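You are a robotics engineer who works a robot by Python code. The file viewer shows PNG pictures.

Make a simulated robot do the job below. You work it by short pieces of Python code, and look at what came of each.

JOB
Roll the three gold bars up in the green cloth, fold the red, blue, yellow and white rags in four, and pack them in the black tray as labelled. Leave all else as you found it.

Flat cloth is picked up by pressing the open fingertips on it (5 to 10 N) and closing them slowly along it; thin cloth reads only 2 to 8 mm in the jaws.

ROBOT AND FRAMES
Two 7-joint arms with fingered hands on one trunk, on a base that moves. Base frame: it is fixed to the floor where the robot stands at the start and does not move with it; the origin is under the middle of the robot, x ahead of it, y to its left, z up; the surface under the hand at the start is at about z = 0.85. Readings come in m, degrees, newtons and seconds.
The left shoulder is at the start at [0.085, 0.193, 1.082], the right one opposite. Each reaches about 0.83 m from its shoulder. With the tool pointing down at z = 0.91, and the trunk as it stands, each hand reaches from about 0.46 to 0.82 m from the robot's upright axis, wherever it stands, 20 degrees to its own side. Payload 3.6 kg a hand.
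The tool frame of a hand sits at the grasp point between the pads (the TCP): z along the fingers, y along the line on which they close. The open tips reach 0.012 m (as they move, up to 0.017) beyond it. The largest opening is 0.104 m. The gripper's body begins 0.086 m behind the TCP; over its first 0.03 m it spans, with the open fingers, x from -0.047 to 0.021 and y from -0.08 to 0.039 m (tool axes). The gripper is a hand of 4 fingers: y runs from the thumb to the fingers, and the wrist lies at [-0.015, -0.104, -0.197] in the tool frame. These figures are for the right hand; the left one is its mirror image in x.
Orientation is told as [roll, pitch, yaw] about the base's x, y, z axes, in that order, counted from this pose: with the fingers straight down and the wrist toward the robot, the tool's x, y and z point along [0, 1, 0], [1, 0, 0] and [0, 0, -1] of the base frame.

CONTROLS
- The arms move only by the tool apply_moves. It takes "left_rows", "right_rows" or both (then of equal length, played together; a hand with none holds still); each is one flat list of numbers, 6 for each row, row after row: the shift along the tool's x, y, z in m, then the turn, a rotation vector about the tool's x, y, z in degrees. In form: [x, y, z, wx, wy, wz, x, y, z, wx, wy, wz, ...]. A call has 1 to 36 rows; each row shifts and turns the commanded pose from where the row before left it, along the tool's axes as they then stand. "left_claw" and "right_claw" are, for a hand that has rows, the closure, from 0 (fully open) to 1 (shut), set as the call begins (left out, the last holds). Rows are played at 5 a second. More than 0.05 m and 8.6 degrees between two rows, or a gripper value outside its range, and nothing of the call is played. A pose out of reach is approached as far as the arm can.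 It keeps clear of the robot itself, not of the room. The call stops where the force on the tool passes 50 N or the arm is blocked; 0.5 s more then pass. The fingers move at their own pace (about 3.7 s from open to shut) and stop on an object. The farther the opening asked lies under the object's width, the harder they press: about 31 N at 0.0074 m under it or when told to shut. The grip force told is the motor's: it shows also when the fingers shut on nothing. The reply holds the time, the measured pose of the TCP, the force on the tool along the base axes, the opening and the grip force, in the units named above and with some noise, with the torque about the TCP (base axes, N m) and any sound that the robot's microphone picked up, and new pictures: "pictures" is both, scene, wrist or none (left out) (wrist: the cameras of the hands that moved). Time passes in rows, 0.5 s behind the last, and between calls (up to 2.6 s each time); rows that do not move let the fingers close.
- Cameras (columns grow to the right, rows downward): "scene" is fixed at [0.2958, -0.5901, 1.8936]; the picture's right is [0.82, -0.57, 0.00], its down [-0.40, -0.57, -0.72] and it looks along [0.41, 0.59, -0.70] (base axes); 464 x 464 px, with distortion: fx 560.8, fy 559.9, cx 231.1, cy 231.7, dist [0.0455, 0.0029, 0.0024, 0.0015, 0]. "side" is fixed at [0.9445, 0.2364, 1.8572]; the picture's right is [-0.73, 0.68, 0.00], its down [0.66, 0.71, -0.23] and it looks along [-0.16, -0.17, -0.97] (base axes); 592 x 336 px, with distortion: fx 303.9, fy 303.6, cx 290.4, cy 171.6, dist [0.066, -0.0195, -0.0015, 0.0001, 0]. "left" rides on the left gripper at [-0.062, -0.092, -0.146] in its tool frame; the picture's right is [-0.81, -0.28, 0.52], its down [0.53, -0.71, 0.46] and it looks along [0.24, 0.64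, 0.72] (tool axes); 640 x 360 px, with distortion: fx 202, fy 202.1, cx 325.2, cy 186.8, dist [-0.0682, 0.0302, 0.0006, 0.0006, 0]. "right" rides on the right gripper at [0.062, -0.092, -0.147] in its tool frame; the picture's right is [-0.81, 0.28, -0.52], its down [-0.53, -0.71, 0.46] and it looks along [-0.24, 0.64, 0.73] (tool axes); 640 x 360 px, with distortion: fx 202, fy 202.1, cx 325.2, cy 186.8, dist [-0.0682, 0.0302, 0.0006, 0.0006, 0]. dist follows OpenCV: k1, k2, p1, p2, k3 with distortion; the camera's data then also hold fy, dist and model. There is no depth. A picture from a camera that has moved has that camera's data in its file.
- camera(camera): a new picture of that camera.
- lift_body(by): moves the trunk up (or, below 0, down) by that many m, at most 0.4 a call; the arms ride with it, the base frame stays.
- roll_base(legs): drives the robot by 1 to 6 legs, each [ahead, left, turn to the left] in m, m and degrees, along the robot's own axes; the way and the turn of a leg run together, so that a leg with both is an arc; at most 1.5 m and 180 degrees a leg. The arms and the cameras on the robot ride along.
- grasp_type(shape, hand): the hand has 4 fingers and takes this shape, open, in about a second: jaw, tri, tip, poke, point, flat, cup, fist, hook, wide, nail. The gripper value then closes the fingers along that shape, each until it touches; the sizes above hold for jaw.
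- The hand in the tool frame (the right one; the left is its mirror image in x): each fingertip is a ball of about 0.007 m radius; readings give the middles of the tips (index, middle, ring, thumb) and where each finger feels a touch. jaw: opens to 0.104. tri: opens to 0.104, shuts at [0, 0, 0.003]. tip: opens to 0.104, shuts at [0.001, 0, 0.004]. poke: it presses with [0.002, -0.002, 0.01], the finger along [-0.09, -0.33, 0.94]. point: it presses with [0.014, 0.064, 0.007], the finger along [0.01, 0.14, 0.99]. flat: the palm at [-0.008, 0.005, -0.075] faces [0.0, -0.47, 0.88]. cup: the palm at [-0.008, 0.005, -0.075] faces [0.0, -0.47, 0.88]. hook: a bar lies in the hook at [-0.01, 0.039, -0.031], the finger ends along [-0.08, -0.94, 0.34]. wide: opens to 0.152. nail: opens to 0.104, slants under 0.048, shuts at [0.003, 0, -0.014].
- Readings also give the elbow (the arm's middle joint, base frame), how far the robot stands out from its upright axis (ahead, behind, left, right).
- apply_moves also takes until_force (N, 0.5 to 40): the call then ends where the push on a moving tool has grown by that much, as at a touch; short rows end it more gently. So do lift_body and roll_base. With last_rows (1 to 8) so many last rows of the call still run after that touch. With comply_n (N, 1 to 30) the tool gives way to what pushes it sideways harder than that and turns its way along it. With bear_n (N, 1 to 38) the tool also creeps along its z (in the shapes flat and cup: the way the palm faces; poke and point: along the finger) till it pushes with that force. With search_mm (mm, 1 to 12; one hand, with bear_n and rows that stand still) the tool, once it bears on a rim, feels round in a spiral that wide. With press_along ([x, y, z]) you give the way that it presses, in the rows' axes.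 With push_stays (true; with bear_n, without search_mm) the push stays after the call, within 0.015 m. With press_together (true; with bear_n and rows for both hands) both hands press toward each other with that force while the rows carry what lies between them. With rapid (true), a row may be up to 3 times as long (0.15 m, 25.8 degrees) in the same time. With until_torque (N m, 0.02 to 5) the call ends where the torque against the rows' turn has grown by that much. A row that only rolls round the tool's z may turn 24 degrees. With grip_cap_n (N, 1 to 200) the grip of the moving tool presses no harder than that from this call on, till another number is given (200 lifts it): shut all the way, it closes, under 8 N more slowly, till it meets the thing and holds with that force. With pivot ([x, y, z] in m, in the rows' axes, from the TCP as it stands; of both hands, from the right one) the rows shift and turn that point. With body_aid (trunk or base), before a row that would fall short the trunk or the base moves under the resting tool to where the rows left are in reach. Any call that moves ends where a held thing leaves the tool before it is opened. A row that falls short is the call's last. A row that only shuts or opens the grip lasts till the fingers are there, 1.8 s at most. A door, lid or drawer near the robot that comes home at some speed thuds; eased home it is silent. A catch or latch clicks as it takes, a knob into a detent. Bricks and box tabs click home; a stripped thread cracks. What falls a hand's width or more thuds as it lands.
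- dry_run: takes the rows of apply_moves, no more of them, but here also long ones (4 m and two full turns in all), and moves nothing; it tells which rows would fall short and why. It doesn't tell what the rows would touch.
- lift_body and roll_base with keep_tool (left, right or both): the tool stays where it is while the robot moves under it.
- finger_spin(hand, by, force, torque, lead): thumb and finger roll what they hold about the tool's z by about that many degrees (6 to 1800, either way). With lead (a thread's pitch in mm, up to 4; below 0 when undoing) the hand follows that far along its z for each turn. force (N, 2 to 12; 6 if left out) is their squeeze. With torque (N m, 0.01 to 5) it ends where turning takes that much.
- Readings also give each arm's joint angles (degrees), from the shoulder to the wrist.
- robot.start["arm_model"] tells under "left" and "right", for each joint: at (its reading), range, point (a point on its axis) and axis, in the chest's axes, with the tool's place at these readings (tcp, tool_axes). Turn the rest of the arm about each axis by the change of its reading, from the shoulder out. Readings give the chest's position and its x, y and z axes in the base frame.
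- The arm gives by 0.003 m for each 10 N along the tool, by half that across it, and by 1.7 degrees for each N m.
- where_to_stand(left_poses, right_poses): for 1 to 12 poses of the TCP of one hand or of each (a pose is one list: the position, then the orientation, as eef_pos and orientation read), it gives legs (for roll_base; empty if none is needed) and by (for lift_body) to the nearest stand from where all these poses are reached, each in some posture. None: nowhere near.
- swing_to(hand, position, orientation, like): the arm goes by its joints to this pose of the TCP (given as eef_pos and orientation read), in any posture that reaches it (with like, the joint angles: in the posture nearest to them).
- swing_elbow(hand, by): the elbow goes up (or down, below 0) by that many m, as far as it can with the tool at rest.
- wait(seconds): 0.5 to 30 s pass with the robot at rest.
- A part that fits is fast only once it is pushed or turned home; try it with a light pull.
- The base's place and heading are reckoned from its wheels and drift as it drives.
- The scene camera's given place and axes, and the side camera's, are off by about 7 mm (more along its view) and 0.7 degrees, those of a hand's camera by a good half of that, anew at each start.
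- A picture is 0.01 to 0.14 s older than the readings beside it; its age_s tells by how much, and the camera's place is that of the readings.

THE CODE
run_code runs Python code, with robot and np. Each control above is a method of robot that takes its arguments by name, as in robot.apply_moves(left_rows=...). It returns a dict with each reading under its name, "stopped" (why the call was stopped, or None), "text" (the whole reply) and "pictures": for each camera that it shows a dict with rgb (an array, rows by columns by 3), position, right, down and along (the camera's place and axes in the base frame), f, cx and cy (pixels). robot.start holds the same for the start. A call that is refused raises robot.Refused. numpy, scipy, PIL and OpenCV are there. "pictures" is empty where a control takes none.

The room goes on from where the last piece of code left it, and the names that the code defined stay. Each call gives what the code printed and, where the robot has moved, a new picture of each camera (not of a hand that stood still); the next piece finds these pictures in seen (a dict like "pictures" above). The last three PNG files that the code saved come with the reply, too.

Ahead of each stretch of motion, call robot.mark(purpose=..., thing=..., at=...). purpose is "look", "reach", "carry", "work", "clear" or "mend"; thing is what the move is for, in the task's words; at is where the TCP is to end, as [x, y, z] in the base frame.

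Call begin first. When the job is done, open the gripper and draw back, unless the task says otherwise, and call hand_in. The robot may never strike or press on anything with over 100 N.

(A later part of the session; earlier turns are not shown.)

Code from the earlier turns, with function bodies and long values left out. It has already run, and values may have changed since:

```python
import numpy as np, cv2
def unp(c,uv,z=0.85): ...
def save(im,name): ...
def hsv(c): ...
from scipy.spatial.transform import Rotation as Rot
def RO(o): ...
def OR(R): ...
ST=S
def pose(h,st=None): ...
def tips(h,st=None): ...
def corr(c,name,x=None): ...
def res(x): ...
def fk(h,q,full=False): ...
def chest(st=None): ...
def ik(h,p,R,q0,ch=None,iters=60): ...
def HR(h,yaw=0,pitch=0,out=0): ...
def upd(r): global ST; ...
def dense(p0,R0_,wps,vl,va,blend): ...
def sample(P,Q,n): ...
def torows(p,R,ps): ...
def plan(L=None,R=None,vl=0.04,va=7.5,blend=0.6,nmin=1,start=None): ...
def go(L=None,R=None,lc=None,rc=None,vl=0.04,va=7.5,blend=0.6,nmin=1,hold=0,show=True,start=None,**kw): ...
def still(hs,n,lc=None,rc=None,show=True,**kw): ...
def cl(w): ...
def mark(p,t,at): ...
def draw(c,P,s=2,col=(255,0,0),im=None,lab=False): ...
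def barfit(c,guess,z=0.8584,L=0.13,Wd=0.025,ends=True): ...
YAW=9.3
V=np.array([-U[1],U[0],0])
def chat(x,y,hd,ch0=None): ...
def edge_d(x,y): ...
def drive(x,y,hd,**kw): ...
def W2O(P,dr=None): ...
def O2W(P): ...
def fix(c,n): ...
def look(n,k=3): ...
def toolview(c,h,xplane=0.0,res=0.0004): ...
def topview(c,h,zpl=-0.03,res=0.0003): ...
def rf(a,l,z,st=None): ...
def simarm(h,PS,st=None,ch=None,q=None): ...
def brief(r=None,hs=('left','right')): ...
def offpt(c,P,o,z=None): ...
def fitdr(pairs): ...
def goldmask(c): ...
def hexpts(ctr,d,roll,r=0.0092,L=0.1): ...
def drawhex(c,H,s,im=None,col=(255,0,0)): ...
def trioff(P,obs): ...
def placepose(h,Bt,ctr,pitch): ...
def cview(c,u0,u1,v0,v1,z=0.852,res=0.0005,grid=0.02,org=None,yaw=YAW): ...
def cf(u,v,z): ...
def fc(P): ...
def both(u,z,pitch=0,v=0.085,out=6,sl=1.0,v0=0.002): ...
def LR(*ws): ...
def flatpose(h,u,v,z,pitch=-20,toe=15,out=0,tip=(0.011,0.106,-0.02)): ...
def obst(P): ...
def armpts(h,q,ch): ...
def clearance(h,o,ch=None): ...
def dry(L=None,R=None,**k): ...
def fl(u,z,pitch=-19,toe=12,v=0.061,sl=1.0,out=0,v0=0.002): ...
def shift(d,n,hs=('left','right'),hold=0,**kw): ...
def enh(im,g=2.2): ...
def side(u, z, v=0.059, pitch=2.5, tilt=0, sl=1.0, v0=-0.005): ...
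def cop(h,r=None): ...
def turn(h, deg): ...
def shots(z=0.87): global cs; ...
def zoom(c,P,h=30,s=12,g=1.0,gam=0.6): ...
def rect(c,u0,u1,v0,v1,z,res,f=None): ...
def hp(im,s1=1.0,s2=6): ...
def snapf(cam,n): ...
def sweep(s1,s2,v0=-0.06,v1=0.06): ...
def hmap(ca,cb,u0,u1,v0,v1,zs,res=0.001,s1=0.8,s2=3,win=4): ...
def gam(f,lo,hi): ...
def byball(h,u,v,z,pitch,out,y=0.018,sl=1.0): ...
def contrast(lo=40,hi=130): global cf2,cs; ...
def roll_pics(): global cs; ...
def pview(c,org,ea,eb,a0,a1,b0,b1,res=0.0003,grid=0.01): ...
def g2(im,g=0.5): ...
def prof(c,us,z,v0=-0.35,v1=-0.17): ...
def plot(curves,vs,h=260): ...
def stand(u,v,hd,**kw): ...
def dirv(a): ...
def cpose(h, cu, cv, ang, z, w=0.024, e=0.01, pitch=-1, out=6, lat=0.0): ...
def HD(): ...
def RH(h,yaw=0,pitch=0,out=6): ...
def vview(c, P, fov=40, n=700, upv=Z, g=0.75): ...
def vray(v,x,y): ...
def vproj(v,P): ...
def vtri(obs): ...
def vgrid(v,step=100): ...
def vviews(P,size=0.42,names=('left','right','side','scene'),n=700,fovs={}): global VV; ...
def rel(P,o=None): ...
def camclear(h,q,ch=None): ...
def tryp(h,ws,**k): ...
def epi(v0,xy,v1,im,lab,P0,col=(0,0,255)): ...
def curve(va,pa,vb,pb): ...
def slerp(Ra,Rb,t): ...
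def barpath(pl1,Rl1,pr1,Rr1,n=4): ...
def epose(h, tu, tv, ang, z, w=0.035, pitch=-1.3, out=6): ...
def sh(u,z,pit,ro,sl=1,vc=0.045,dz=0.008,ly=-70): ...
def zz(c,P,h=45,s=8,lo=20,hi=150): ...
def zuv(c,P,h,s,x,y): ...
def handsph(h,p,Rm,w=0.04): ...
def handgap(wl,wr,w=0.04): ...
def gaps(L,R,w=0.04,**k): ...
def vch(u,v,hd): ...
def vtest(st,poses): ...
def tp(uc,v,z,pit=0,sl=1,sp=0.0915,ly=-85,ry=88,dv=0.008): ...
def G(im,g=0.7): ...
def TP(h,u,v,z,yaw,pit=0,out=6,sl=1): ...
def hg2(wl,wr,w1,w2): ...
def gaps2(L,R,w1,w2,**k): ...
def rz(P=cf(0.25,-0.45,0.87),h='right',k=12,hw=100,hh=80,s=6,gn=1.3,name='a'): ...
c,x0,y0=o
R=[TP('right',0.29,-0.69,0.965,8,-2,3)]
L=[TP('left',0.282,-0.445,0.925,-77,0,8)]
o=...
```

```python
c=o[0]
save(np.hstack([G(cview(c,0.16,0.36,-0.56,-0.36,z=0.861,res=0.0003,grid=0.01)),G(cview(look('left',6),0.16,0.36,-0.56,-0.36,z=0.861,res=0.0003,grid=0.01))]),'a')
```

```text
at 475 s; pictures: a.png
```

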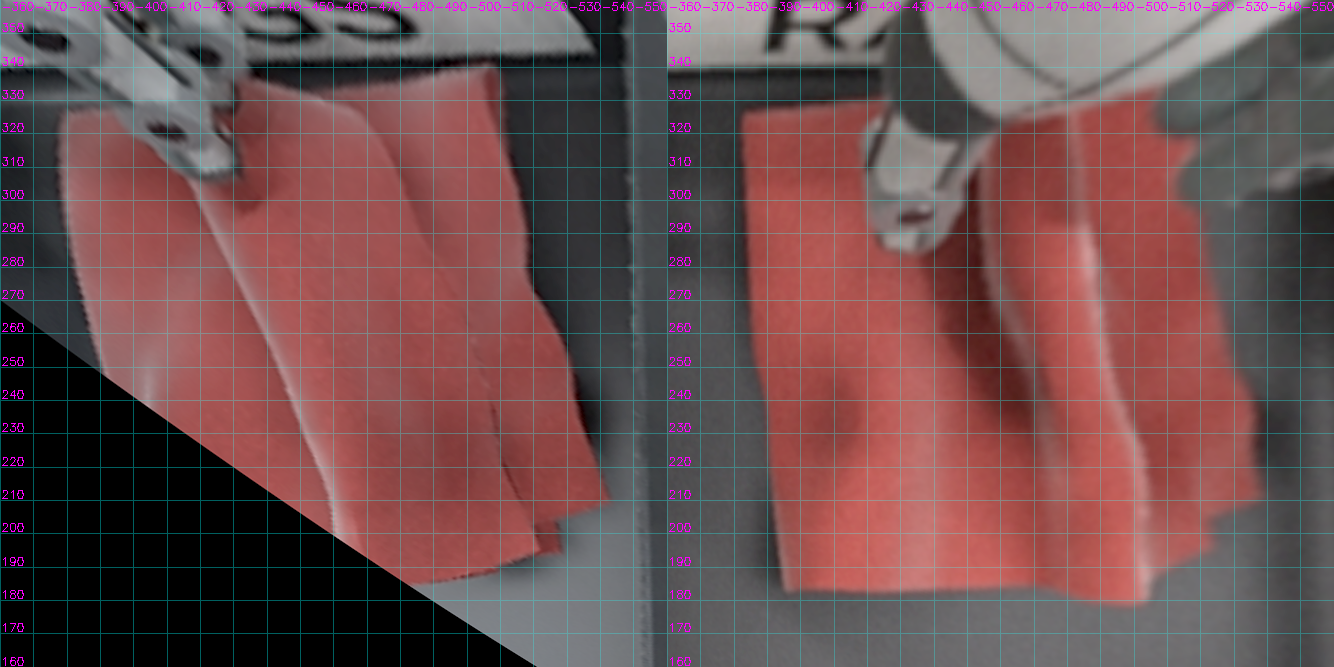

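```python
Lp=TP('left',0.255,-0.396,0.868,-85,-7,6); Rs=TP('right',0.262,-0.490,0.872,18,-1.0,-2)
print(hg2(Lp,Rs,0.004,0.04))
L=[TP('left',0.265,-0.40,0.925,-82,-4,7),TP('left',0.255,-0.396,0.895,-85,-7,6),TP('left',0.255,-0.396,0.874,-85,-7,6)]
R=[TP('right',0.275,-0.59,0.965,14,-1,1),TP('right',0.264,-0.51,0.94,18,-1,-1),TP('right',0.262,-0.492,0.905,18,-1,-2)]
g=gaps2(L,R,0.02,0.04); print(g)
if dry(L,R) and min(g)>0.008:
    mark('mend','red rag',Rs[0])
    r=go(L,R,lc=cl(0.004),rc=cl(0.04),vl=0.022)
    r=still(('left',),5,bear_n=9,push_stays=True)
    r=go(R=[TP('right',0.262,-0.490,0.885,18,-1,-2),Rs],vl=0.008,until_force=3)
    print([fc(p).round(3) for p in tips('right')])
    o=rz(P=cf(0.27,-0.46,0.87),hw=115,hh=95,s=5)
```

```text
(0.02, 12, 2)
[0.175, 0.161, 0.138, 0.116, 0.09, 0.061, 0.035, 0.023, 0.022]
9 rows: every row is in reach
   left low elbow [0.548 0.066 1.005] end q [ 82.  29. -59.  97.  86. -67. -31.] err 0.0002 clear (np.float64(0.05), 'bulb', 'tray', 8)
   right low elbow [ 0.632 -0.686  1.115] end q [105.  55. -87. 130.  44. -70.  63.] err 0.0 clear (np.float64(0.103), 'j7', 'tray', 8)
   arm to arm (np.float64(0.125), 'cam', 'cam', 8)
t 478.2 stopped: None
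  left [ 0.7612 -0.253   0.8738] [ -6.1  -6.9 -75.6] F [0.0, -0.2, -0.1] w 0.003 g 0.1 elb [0.5489, 0.065, 1.002]
  right [ 0.7833 -0.3466  0.9057] [-1.6 -1.1 27.4] F [-0.5, 0.1, 0.4] w 0.0393 g 0.1 elb [0.632, -0.688, 1.121]
t 479.7 stopped: None
  left [ 0.7612 -0.255   0.868 ] [ -5.8  -7.  -75.6] F [0.7, 0.4, 9.7] w 0.0044 g 0.0 elb [0.548, 0.063, 0.999]
     left_mean force : [0.09, 0.76, 6.47]
     left_still pressing with : 9
     right_mean force : [-0.45, 0.12, 0.35]
t 482.1 stopped: None
  right [ 0.7835 -0.3454  0.8719] [-2.3 -1.  27. ] F [-0.4, 0.0, 0.4] w 0.0393 g 0.0 elb [0.633, -0.682, 1.103]
     left_still pressing with : 9
[array([ 0.286, -0.477,  0.868]), array([ 0.292, -0.494,  0.869]), array([ 0.297, -0.508,  0.874]), array([ 0.236, -0.499,  0.868])]
right cam [ 0.1481 -0.4561  1.0104] crop 193 94 5
at 482 s; pictures: scene, right, left, side, a.png
```

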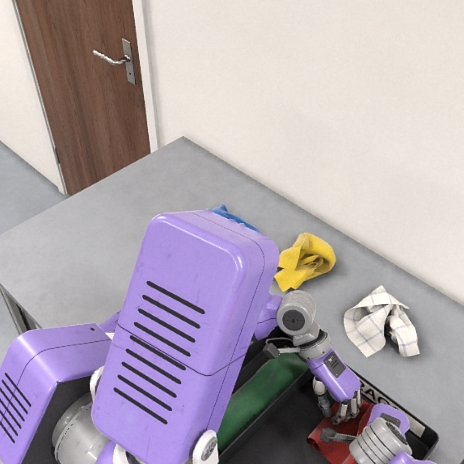

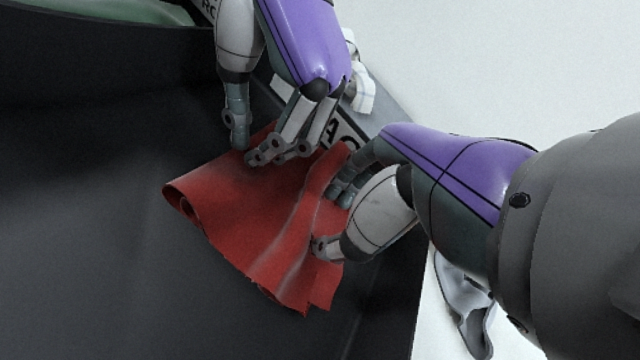

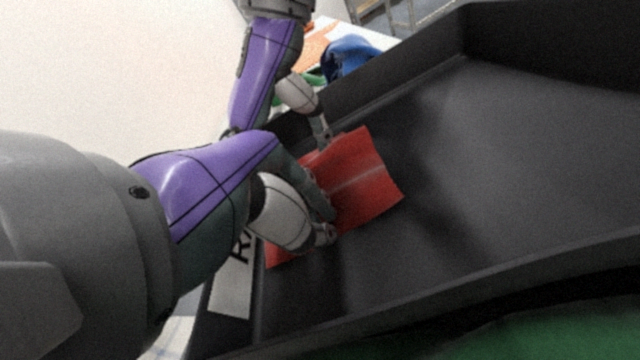

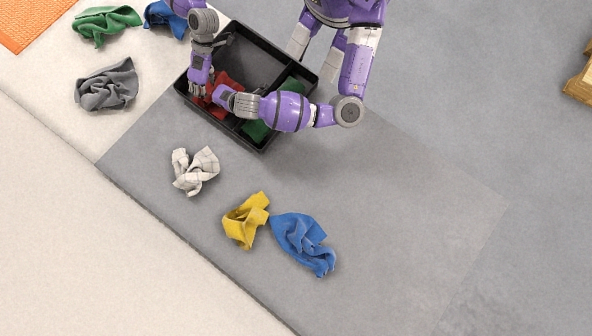

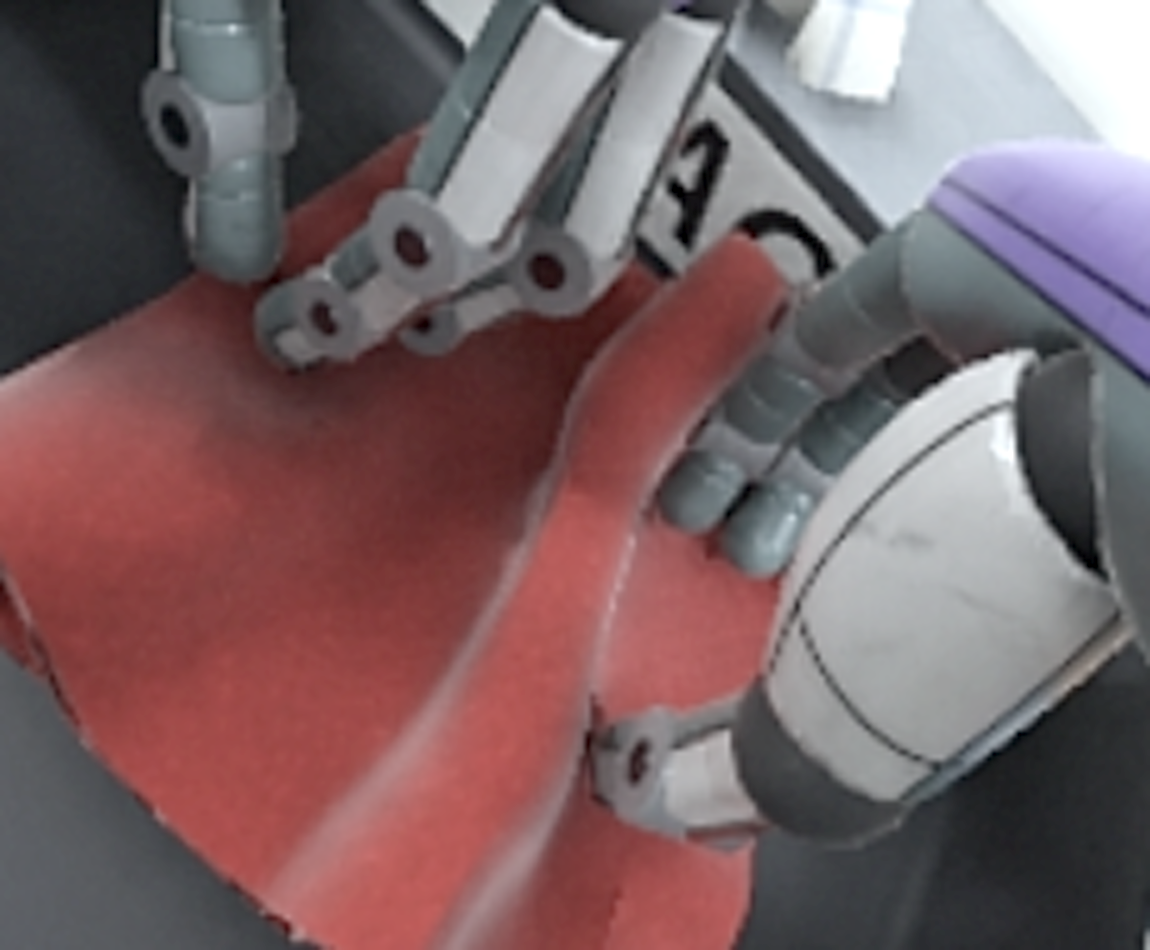

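```python
p,Rm=pose('right'); p1=p-V*0.030; R1=Rot.from_euler('z',-8,degrees=True).as_matrix()@Rm
mark('mend','red rag',p1)
ps=[(p+(p1-p)*t,slerp(Rm,R1,t)) for t in np.arange(1,11)/10]
rows=[0.0]*6*4+torows(p,Rm,ps)+[0.0]*6
r=upd(robot.apply_moves(right_rows=rows,bear_n=3)); brief(r)
print([fc(p).round(3) for p in tips('right')])
o=rz(P=cf(0.26,-0.46,0.87),hw=115,hh=95,s=5)
```

```text
t 485.8 stopped: None
  left [ 0.7612 -0.2558  0.8677] [ -5.7  -7.3 -75.6] F [0.9, -1.0, 10.6] w 0.0037 g 0.1 elb [0.547, 0.063, 0.998]
  right [ 0.7882 -0.3744  0.8685] [-2.4 -0.9 19.3] F [-0.4, 0.7, 1.2] w 0.0416 g 0.1 elb [0.621, -0.695, 1.101]
     left_still pressing with : 9
[array([ 0.287, -0.51 ,  0.864]), array([ 0.291, -0.527,  0.866]), array([ 0.294, -0.542,  0.87 ]), array([ 0.235, -0.526,  0.866])]
right cam [ 0.1537 -0.4703  1.0067] crop 161 78 5
at 486 s; pictures: scene, right, side, a.png
```

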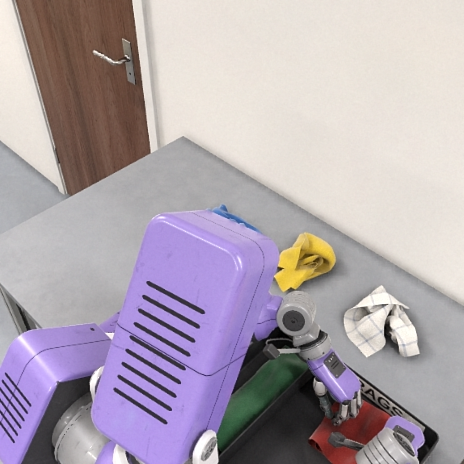

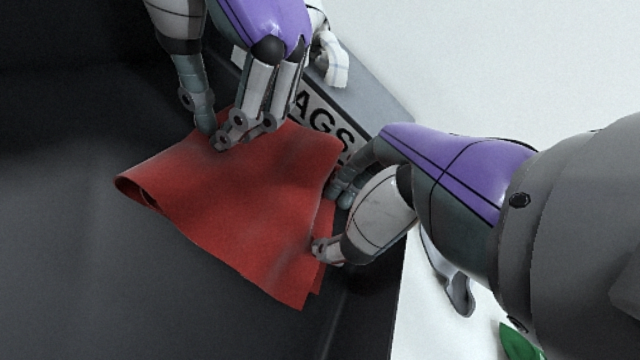

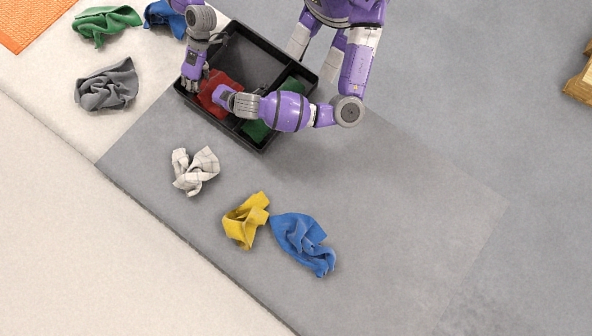

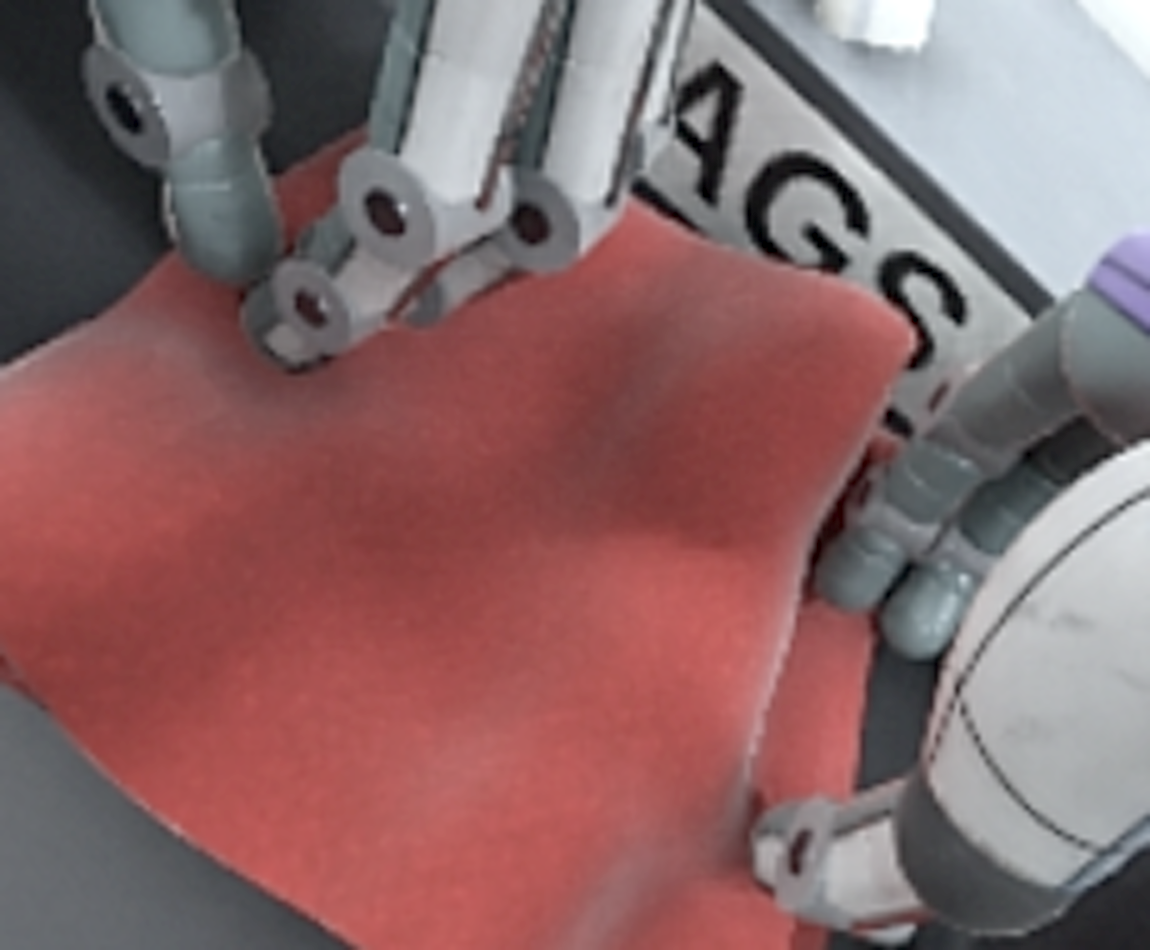

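```python
pr=fc(pose('right')[0])
L=[TP('left',0.255,-0.396,0.90,-85,-7,6),TP('left',0.25,-0.32,0.985,-65,-6,6)]
R=[TP('right',pr[0],pr[1]-0.004,0.90,10,-1,-2),TP('right',0.25,-0.57,0.985,5,-2,3)]
if dry(L,R):
    mark('clear','red rag',L[-1][0]); r=go(L,R,lc=cl(0.035),rc=cl(0.035),hold=1,grip_cap_n=18)
    cs={n:look(n,6) for n in ['left','right','side','scene']}
    o=rz(P=cf(0.26,-0.45,0.87),hw=100,hh=85,s=5)
    save(np.hstack([G(cview(cs[n],0.14,0.36,-0.56,-0.34,z=0.862,res=0.0005,grid=0.02)) for n in ['right','left','side']]),'b')
    save(cview(cs['side'],0.30,0.70,-0.50,0.26,z=0.855,res=0.0006,grid=0.04),'c')
```

```text
7 rows: every row is in reach
   left low elbow [0.547 0.063 0.999] end q [ 88.  44. -50. 115.  85. -72.  -2.] err 0.0 clear (np.float64(0.044), 'bulb', 'tray', 0)
   right low elbow [ 0.62  -0.695  1.102] end q [113.  71. -80. 135.  59. -73.  64.] err 0.0 clear (np.float64(0.069), 'j7', 'tray', 0)
   arm to arm (np.float64(0.13), 'cam', 'cam', 0)
t 487.1 stopped: stopped in row 4 (right hand): the held thing left the tool; the commanded pose is now the measured one
  left [ 0.7557 -0.2302  0.9185] [ -6.2  -6.5 -69.6] F [0.0, -0.2, -0.4] w 0.0357 g 0.1 elb [0.541, 0.088, 1.019]
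  right [ 0.7883 -0.3917  0.9208] [-0.4 -1.7 17.5] F [-0.6, -0.1, 0.2] w 0.0343 g 0.0 elb [0.605, -0.716, 1.124]
right cam [ 0.1515 -0.4892  1.0601] crop 136 99 5
at 487 s; pictures: scene, right, left, side, a.png, b.png, c.png
```

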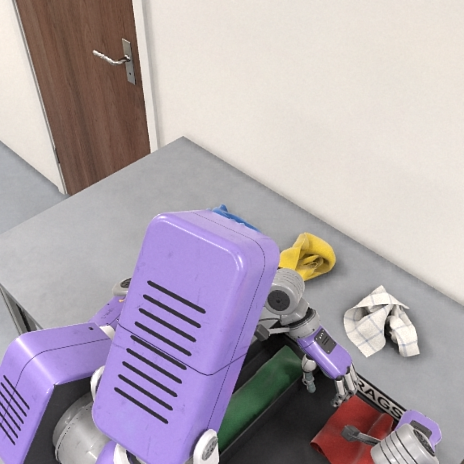

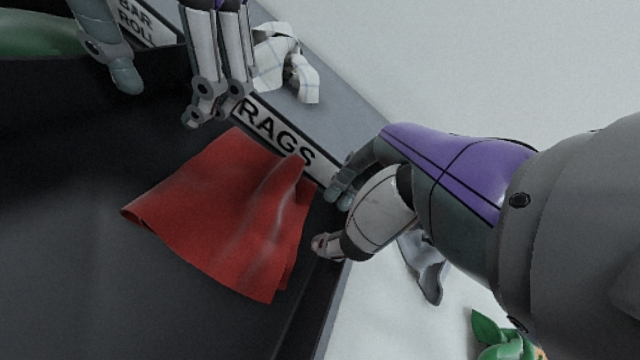

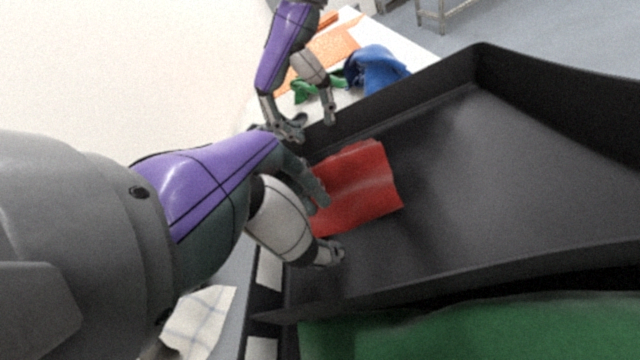

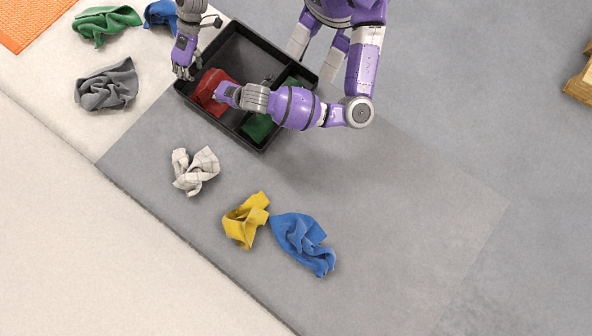

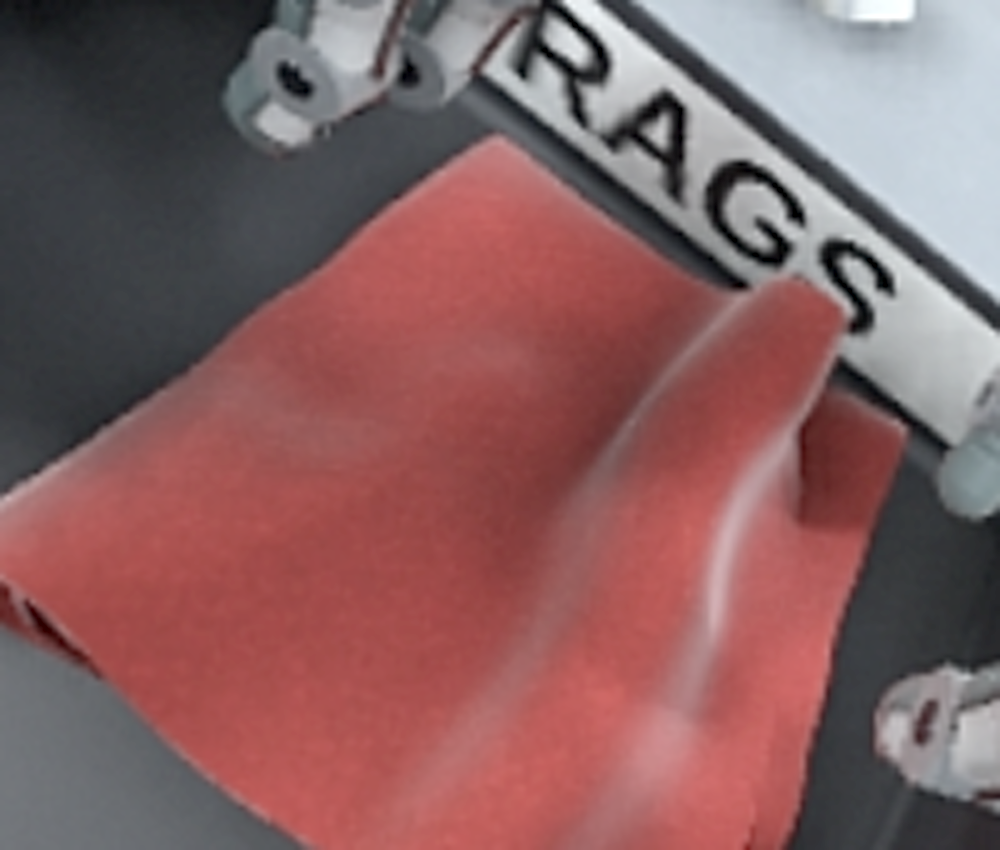

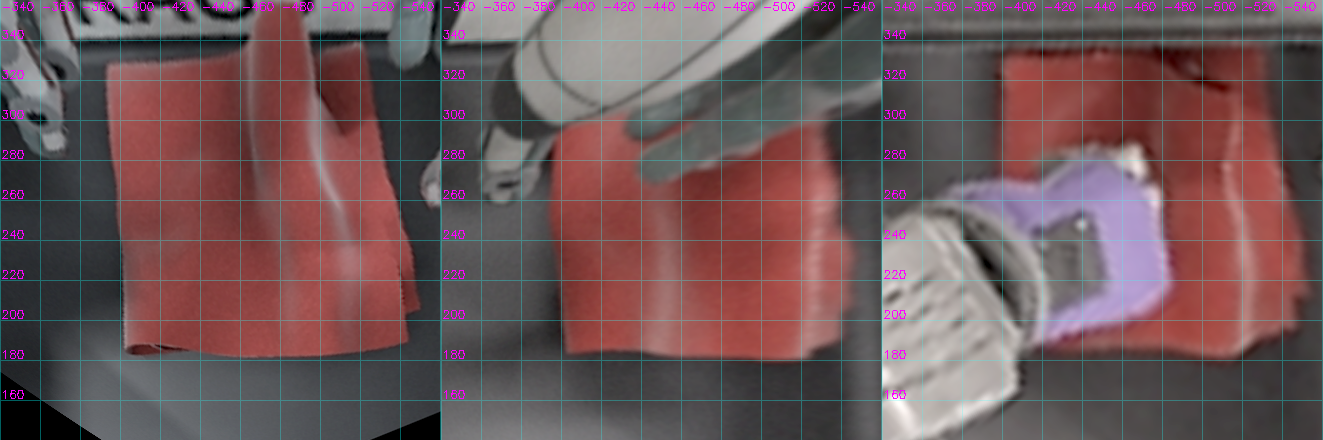

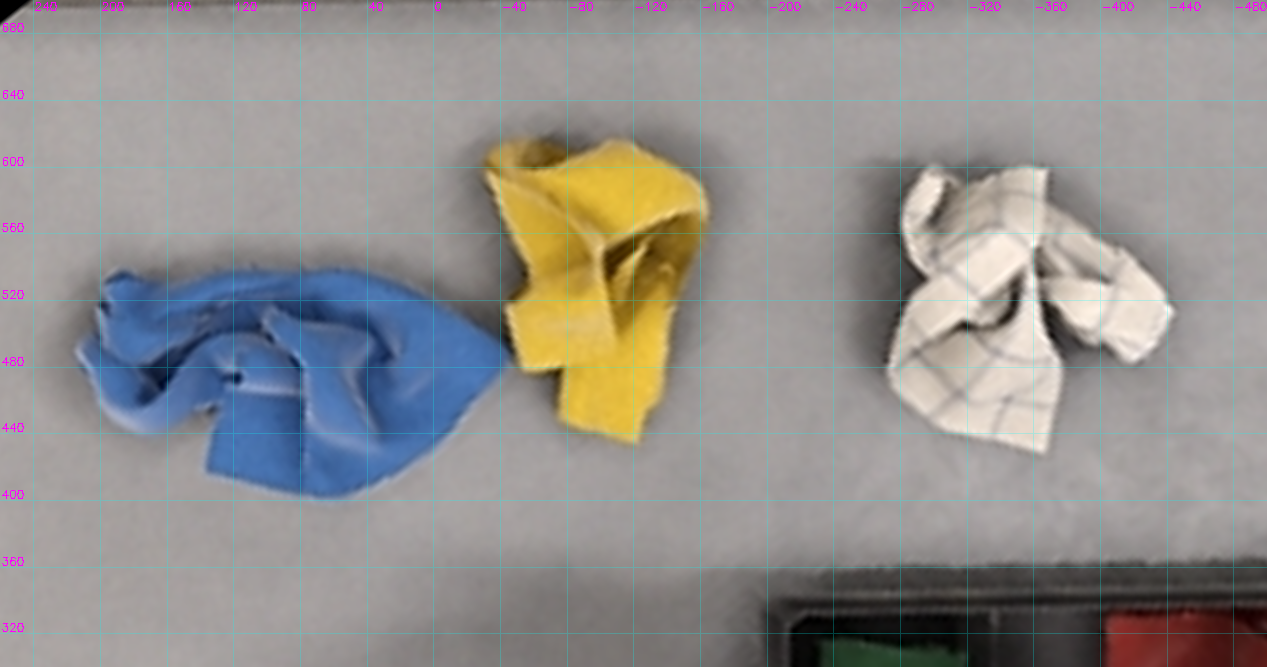

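```python
save(cview(snapf('side',16),0.37,0.57,-0.09,0.25,z=0.853,res=0.0003,grid=0.02),'a')
save(cview(snapf('scene',16),0.37,0.65,-0.20,0.25,z=0.853,res=0.0004,grid=0.02),'b')
```

```text
at 487 s; pictures: a.png, b.png
```

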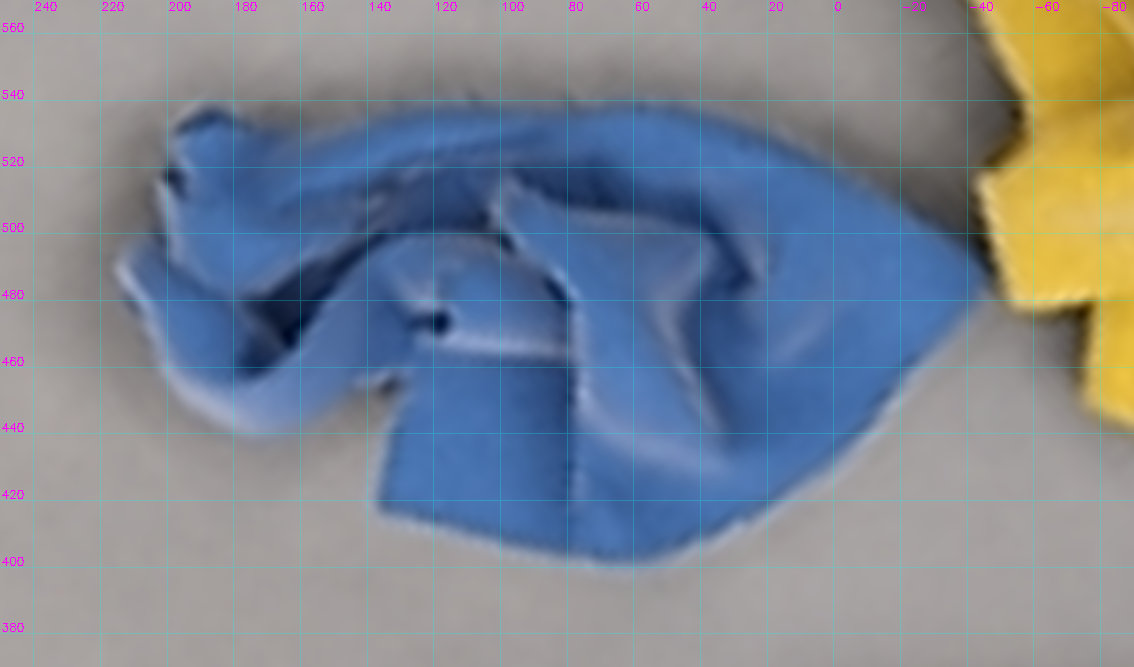

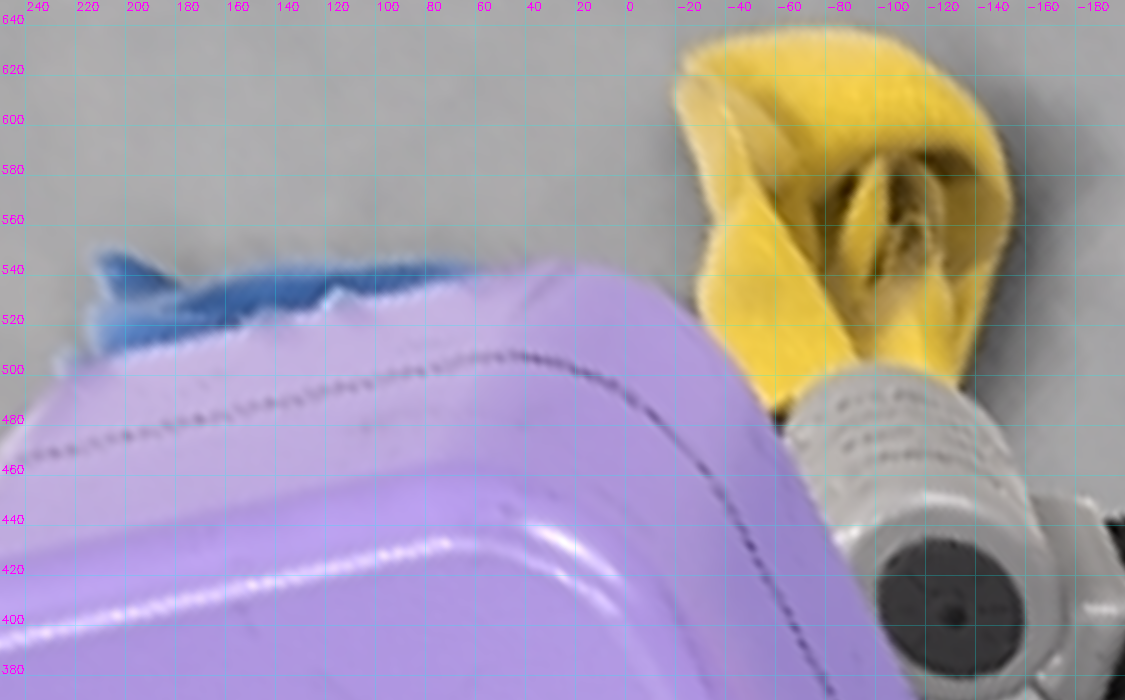

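```python
A=(0.412,0.137); B=(0.482,-0.045)
for ang in (92,75,65):
    pl=cpose('left',*A,-58,0.866,w=0.035,e=0.011); 
    th=np.array(B)+0.016*np.array([np.cos(np.radians(92)),np.sin(np.radians(92))])
    pr=epose('right',th[0],th[1],ang,0.866)
    print('ang',ang,'gap',hg2(pl,pr,0.035,0.035),fc(pl[0]).round(3),fc(pr[0]).round(3))
    for st in [(-0.17,0.0,15),(-0.17,0.03,0),(-0.17,-0.06,15),(-0.17,-0.1,25),(-0.19,-0.03,10)]:
        try: print(' ',st,vtest(st,{'left':[pl],'right':[pr]}))
        except Exception as e: print(st,e); break
```

```text
ang 92 gap (0.013, 2, 2) [0.431 0.107 0.866] [ 0.481 -0.005  0.866]
  (-0.17, 0.0, 15) {'left': ('err 0.000/0', 'cam', np.float64(0.033), (np.float64(0.123), 'j7', 'table', 0), array([ 95.,   8., -59.,  53.,  83., -68., -39.])), 'right': ('err 0.000/0', 'cam', np.float64(0.012), (np.float64(0.104), 'bulb', 'tray', 0), array([105.,  29., -81.,  42., 119., -74., -71.]))}
  (-0.17, 0.03, 0) {'left': ('err 0.000/0', 'cam', np.float64(0.046), (np.float64(0.12), 'bulb', 'table', 0), array([ 88.,  30., -55.,  75.,  80., -66., -25.])), 'right': ('err 0.021/2', 'cam', np.float64(0.001), (np.float64(0.113), 'bulb', 'tray', 0), array([109.,  -3., -80.,   4., 118., -83., -89.]))}
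  (-0.17, -0.06, 15) {'left': ('err 0.000/0', 'cam', np.float64(0.025), (np.float64(0.123), 'j7', 'table', 0), array([ 96.,  13., -57.,  50.,  86., -71., -46.])), 'right': ('err 0.000/0', 'cam', np.float64(0.013), (np.float64(0.104), 'bulb', 'tray', 0), array([106.,  20., -80.,  34., 117., -72., -69.]))}
  (-0.17, -0.1, 25) {'left': ('err 0.005/1', 'cam', np.float64(0.013), (np.float64(0.123), 'j7', 'table', 0), array([104.,  -8., -57.,  16.,  90., -73., -67.])), 'right': ('err 0.000/0', 'cam', np.float64(0.025), (np.float64(0.108), 'bulb', 'tray', 0), array([104.,  35., -81.,  50., 117., -66., -60.]))}
  (-0.19, -0.03, 10) {'left': ('err 0.000/0', 'cam', np.float64(0.029), (np.float64(0.123), 'j7', 'table', 0), array([ 95.,  15., -56.,  51.,  85., -70., -43.])), 'right': ('err 0.015/1', 'cam', np.float64(0.003), (np.float64(0.11), 'bulb', 'tray', 0), array([109.,   3., -79.,   4., 118., -81., -85.]))}
ang 75 gap (0.024, 7, 2) [0.431 0.107 0.866] [ 0.488 -0.005  0.866]
  (-0.17, 0.0, 15) {'left': ('err 0.000/0', 'cam', np.float64(0.033), (np.float64(0.123), 'j7', 'table', 0), array([ 95.,   8., -59.,  53.,  83., -68., -39.])), 'right': ('err 0.000/0', 'cam', np.float64(0.037), (np.float64(0.097), 'bulb', 'tray', 0), array([104.,  37., -82.,  57., 113., -59., -49.]))}
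  (-0.17, 0.03, 0) {'left': ('err 0.000/0', 'cam', np.float64(0.046), (np.float64(0.12), 'bulb', 'table', 0), array([ 88.,  30., -55.,  75.,  80., -66., -25.])), 'right': ('err 0.000/0', 'cam', np.float64(0.015), (np.float64(0.102), 'bulb', 'tray', 0), array([107.,   4., -78.,  18., 114., -71., -69.]))}
  (-0.17, -0.06, 15) {'left': ('err 0.000/0', 'cam', np.float64(0.025), (np.float64(0.123), 'j7', 'table', 0), array([ 96.,  13., -57.,  50.,  86., -71., -46.])), 'right': ('err 0.000/0', 'cam', np.float64(0.041), (np.float64(0.097), 'bulb', 'tray', 0), array([105.,  29., -82.,  52., 110., -58., -45.]))}
  (-0.17, -0.1, 25) {'left': ('err 0.005/1', 'cam', np.float64(0.013), (np.float64(0.123), 'j7', 'table', 0), array([104.,  -8., -57.,  16.,  90., -73., -67.])), 'right': ('err 0.000/0', 'cam', np.float64(0.051), (np.float64(0.103), 'bulb', 'tray', 0), array([104.,  42., -83.,  63., 109., -53., -37.]))}
  (-0.19, -0.03, 10) {'left': ('err 0.000/0', 'cam', np.float64(0.029), (np.float64(0.123), 'j7', 'table', 0), array([ 95.,  15., -56.,  51.,  85., -70., -43.])), 'right': ('err 0.000/0', 'cam', np.float64(0.026), (np.float64(0.096), 'bulb', 'tray', 0), array([106.,  16., -79.,  30., 113., -66., -59.]))}
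ang 65 gap (0.034, 12, 2) [0.431 0.107 0.866] [ 0.492 -0.007  0.866]
  (-0.17, 0.0, 15) {'left': ('err 0.000/0', 'cam', np.float64(0.033), (np.float64(0.123), 'j7', 'table', 0), array([ 95.,   8., -59.,  53.,  83., -68., -39.])), 'right': ('err 0.000/0', 'cam', np.float64(0.053), (np.float64(0.096), 'bulb', 'tray', 0), array([104.,  40., -83.,  64., 108., -52., -35.]))}
  (-0.17, 0.03, 0) {'left': ('err 0.000/0', 'cam', np.float64(0.046), (np.float64(0.12), 'bulb', 'table', 0), array([ 88.,  30., -55.,  75.,  80., -66., -25.])), 'right': ('err 0.000/0', 'cam', np.float64(0.036), (np.float64(0.093), 'bulb', 'tray', 0), array([106.,  14., -80.,  38., 110., -61., -50.]))}
  (-0.17, -0.06, 15) {'left': ('err 0.000/0', 'cam', np.float64(0.025), (np.float64(0.123), 'j7', 'table', 0), array([ 96.,  13., -57.,  50.,  86., -71., -46.])), 'right': ('err 0.000/0', 'cam', np.float64(0.057), (np.float64(0.096), 'bulb', 'tray', 0), array([105.,  32., -83.,  60., 104., -51., -30.]))}
  (-0.17, -0.1, 25) {'left': ('err 0.005/1', 'cam', np.float64(0.013), (np.float64(0.123), 'j7', 'table', 0), array([104.,  -8., -57.,  16.,  90., -73., -67.])), 'right': ('err 0.000/0', 'cam', np.float64(0.065), (np.float64(0.102), 'bulb', 'tray', 0), array([105.,  44., -85.,  70., 101., -47., -21.]))}
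  (-0.19, -0.03, 10) {'left': ('err 0.000/0', 'cam', np.float64(0.029), (np.float64(0.123), 'j7', 'table', 0), array([ 95.,  15., -56.,  51.,  85., -70., -43.])), 'right': ('err 0.000/0', 'cam', np.float64(0.044), (np.float64(0.092), 'bulb', 'tray', 0), array([105.,  22., -80.,  43., 108., -57., -42.]))}
at 487 s; pictures: none, as the robot has not moved
```

```python
def pre(w,st):
    x,y,h=ST['robot x, y, heading']; p=cf(st[0],st[1],0); Rz=Rot.from_euler('z',h-(YAW+st[2]),degrees=True).as_matrix()
    return (np.array([x,y,0])+Rz@(w[0]-p*[1,1,0]),Rz@w[1],1)
stB=(-0.185,0.0,13)
hl=TP('left',0.41,0.135,0.975,-50,-3,6); hr=TP('right',0.46,-0.03,0.975,68,-3,6)
pl0,Rl0=pose('left'); pr0,Rr0=pose('right')
L=[(pl0+[0,0,0.05],Rl0,1),pre(hl,stB)]; R=[(pr0+[0,0,0.05],Rr0,1),pre(hr,stB)]
g=gaps2(L,R,0.035,0.035); print(g, fc(L[-1][0]),fc(R[-1][0]))
print(vtest(stB,{'left':[pl],'right':[epose('right',th[0],th[1],78,0.866)]}))
if dry(L,R) and min(g)>0.012:
    mark('reach','blue rag',hl[0]); r=go(L,R,lc=cl(0.035),rc=cl(0.035))
    r=stand(*stB)
    cs={n:look(n,8) for n in ['left','right','side']}
    save(np.vstack([G(cview(cs[n],0.37,0.57,-0.09,0.25,z=0.853,res=0.00035,grid=0.02),0.8) for n in ['left','right']]),'a')
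```

```text
[0.092, 0.094, 0.095, 0.092, 0.089, 0.084, 0.078, 0.073, 0.071, 0.071, 0.071] [ 0.3988 -0.3726  0.975 ] [ 0.4107 -0.5446  0.975 ]
{'left': ('err 0.000/0', 'cam', np.float64(0.031), (np.float64(0.123), 'j7', 'table', 0), array([ 96.,   8., -58.,  48.,  84., -68., -41.])), 'right': ('err 0.000/0', 'cam', np.float64(0.026), (np.float64(0.097), 'bulb', 'tray', 0), array([105.,  28., -80.,  42., 115., -66., -59.]))}
11 rows: every row is in reach
   left low elbow [0.541 0.088 1.019] end q [101.  20. -55.  71.  83. -74. -20.] err 0.0001 clear (np.float64(0.089), 'bulb', 'tray', 0)
   right low elbow [ 0.606 -0.715  1.124] end q [111.  44. -76.  71. 107. -64. -31.] err 0.0001 clear (np.float64(0.12), 'j7', 'tray', 0)
   arm to arm (np.float64(0.164), 'cam', 'cam', 0)
t 489.8 stopped: None
  left [ 0.8985 -0.206   0.9752] [ -5.9  -3.  -53.7] F [0.1, -0.3, -0.4] w 0.0345 g 0.1 elb [0.61, 0.027, 1.079]
  right [ 0.9384 -0.3738  0.9749] [ 6.1 -3.2 64.5] F [-0.5, 0.1, 0.3] w 0.0345 g 0.1 elb [0.671, -0.635, 1.13]
t 493.7 stopped: None
  left [0.8267 0.2967 0.9751] [ -5.9  -3.  -41.3] F [0.2, -0.4, -0.1] w 0.0345 g 0.1 elb [0.494, 0.462, 1.079]
  right [0.9019 0.1415 0.9748] [ 6.  -3.2 76.9] F [-0.6, -0.2, 0.2] w 0.0345 g 0.1 elb [0.697, -0.171, 1.13]
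[0.2545, 0.0692, 21.5] [0.3105, 0.0919, 1.169]
at 494 s; pictures: scene, right, left, side, a.png
```

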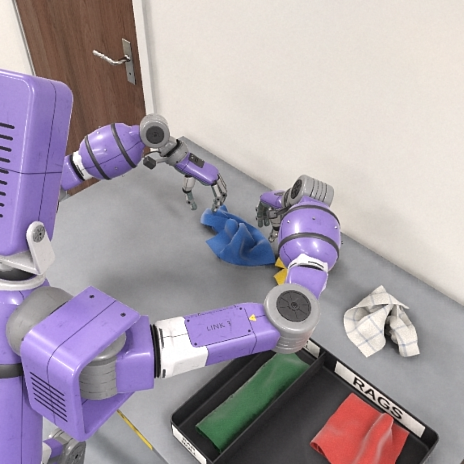

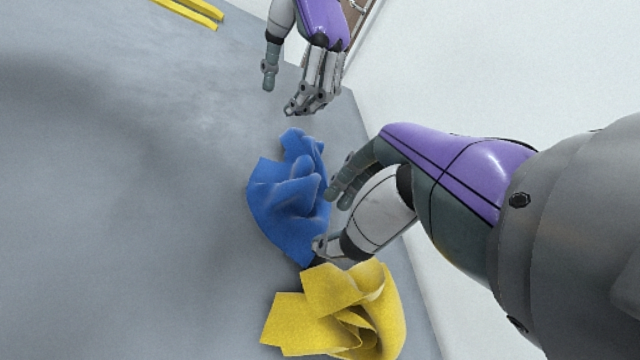

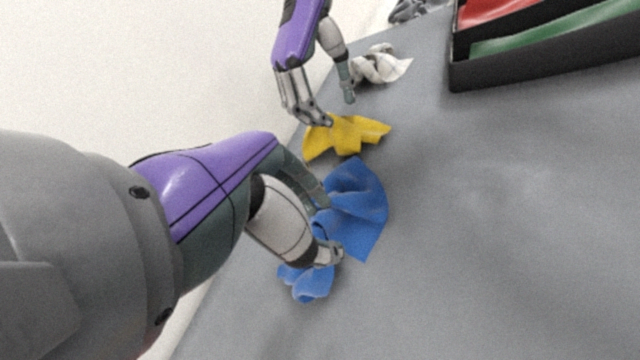

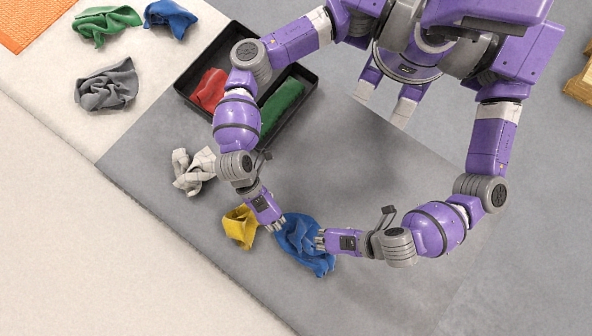

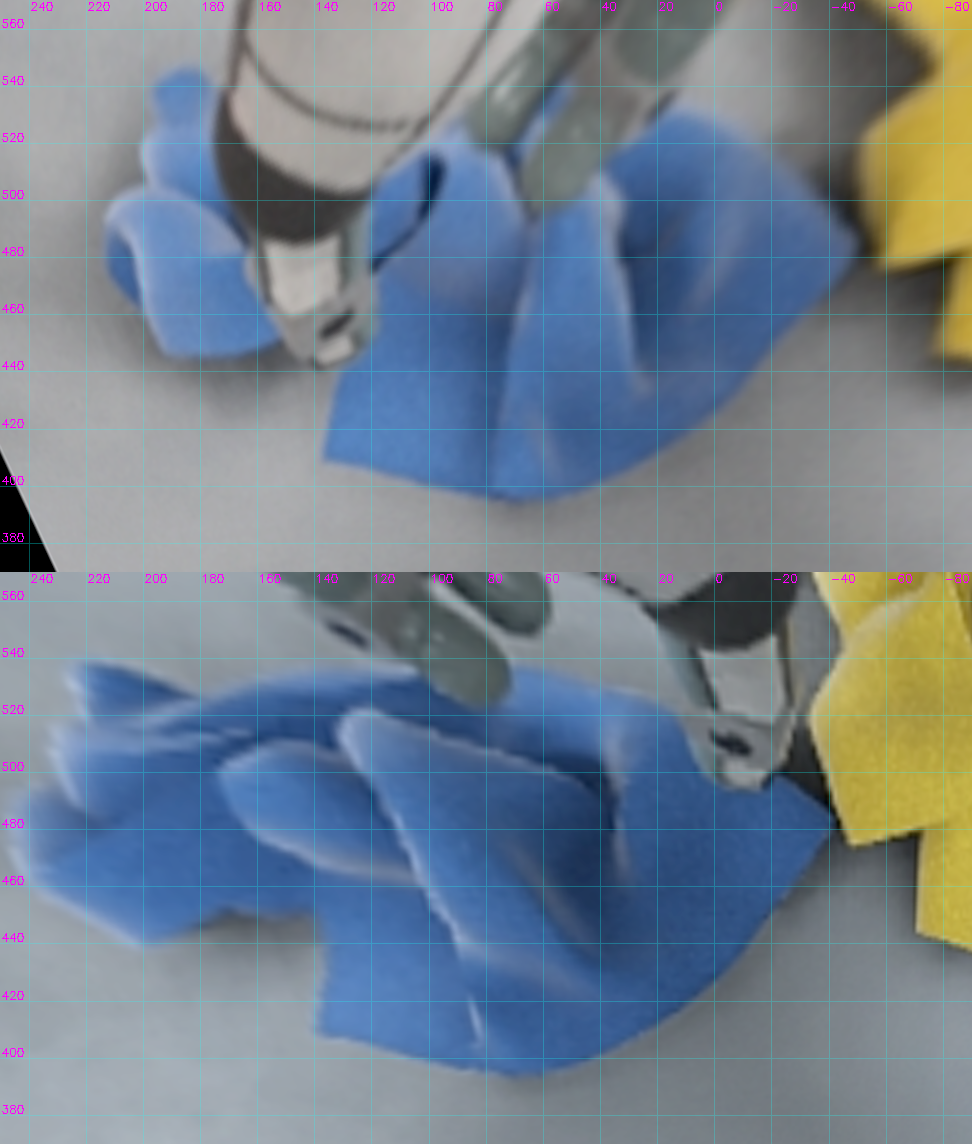

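```python
o=rz(P=cf(0.46,0.03,0.86),hw=65,hh=85,s=7,gn=1.1,k=16); o2=rz(P=cf(0.45,0.06,0.86),h='left',hw=60,hh=75,s=8,gn=1.1,k=16,name='b')
```

```text
right cam [ 0.3754 -0.1077  1.1175] crop 224 130 7
left cam [0.3087 0.1824 1.1204] crop 292 130 8
at 494 s; pictures: a.png, b.png
```

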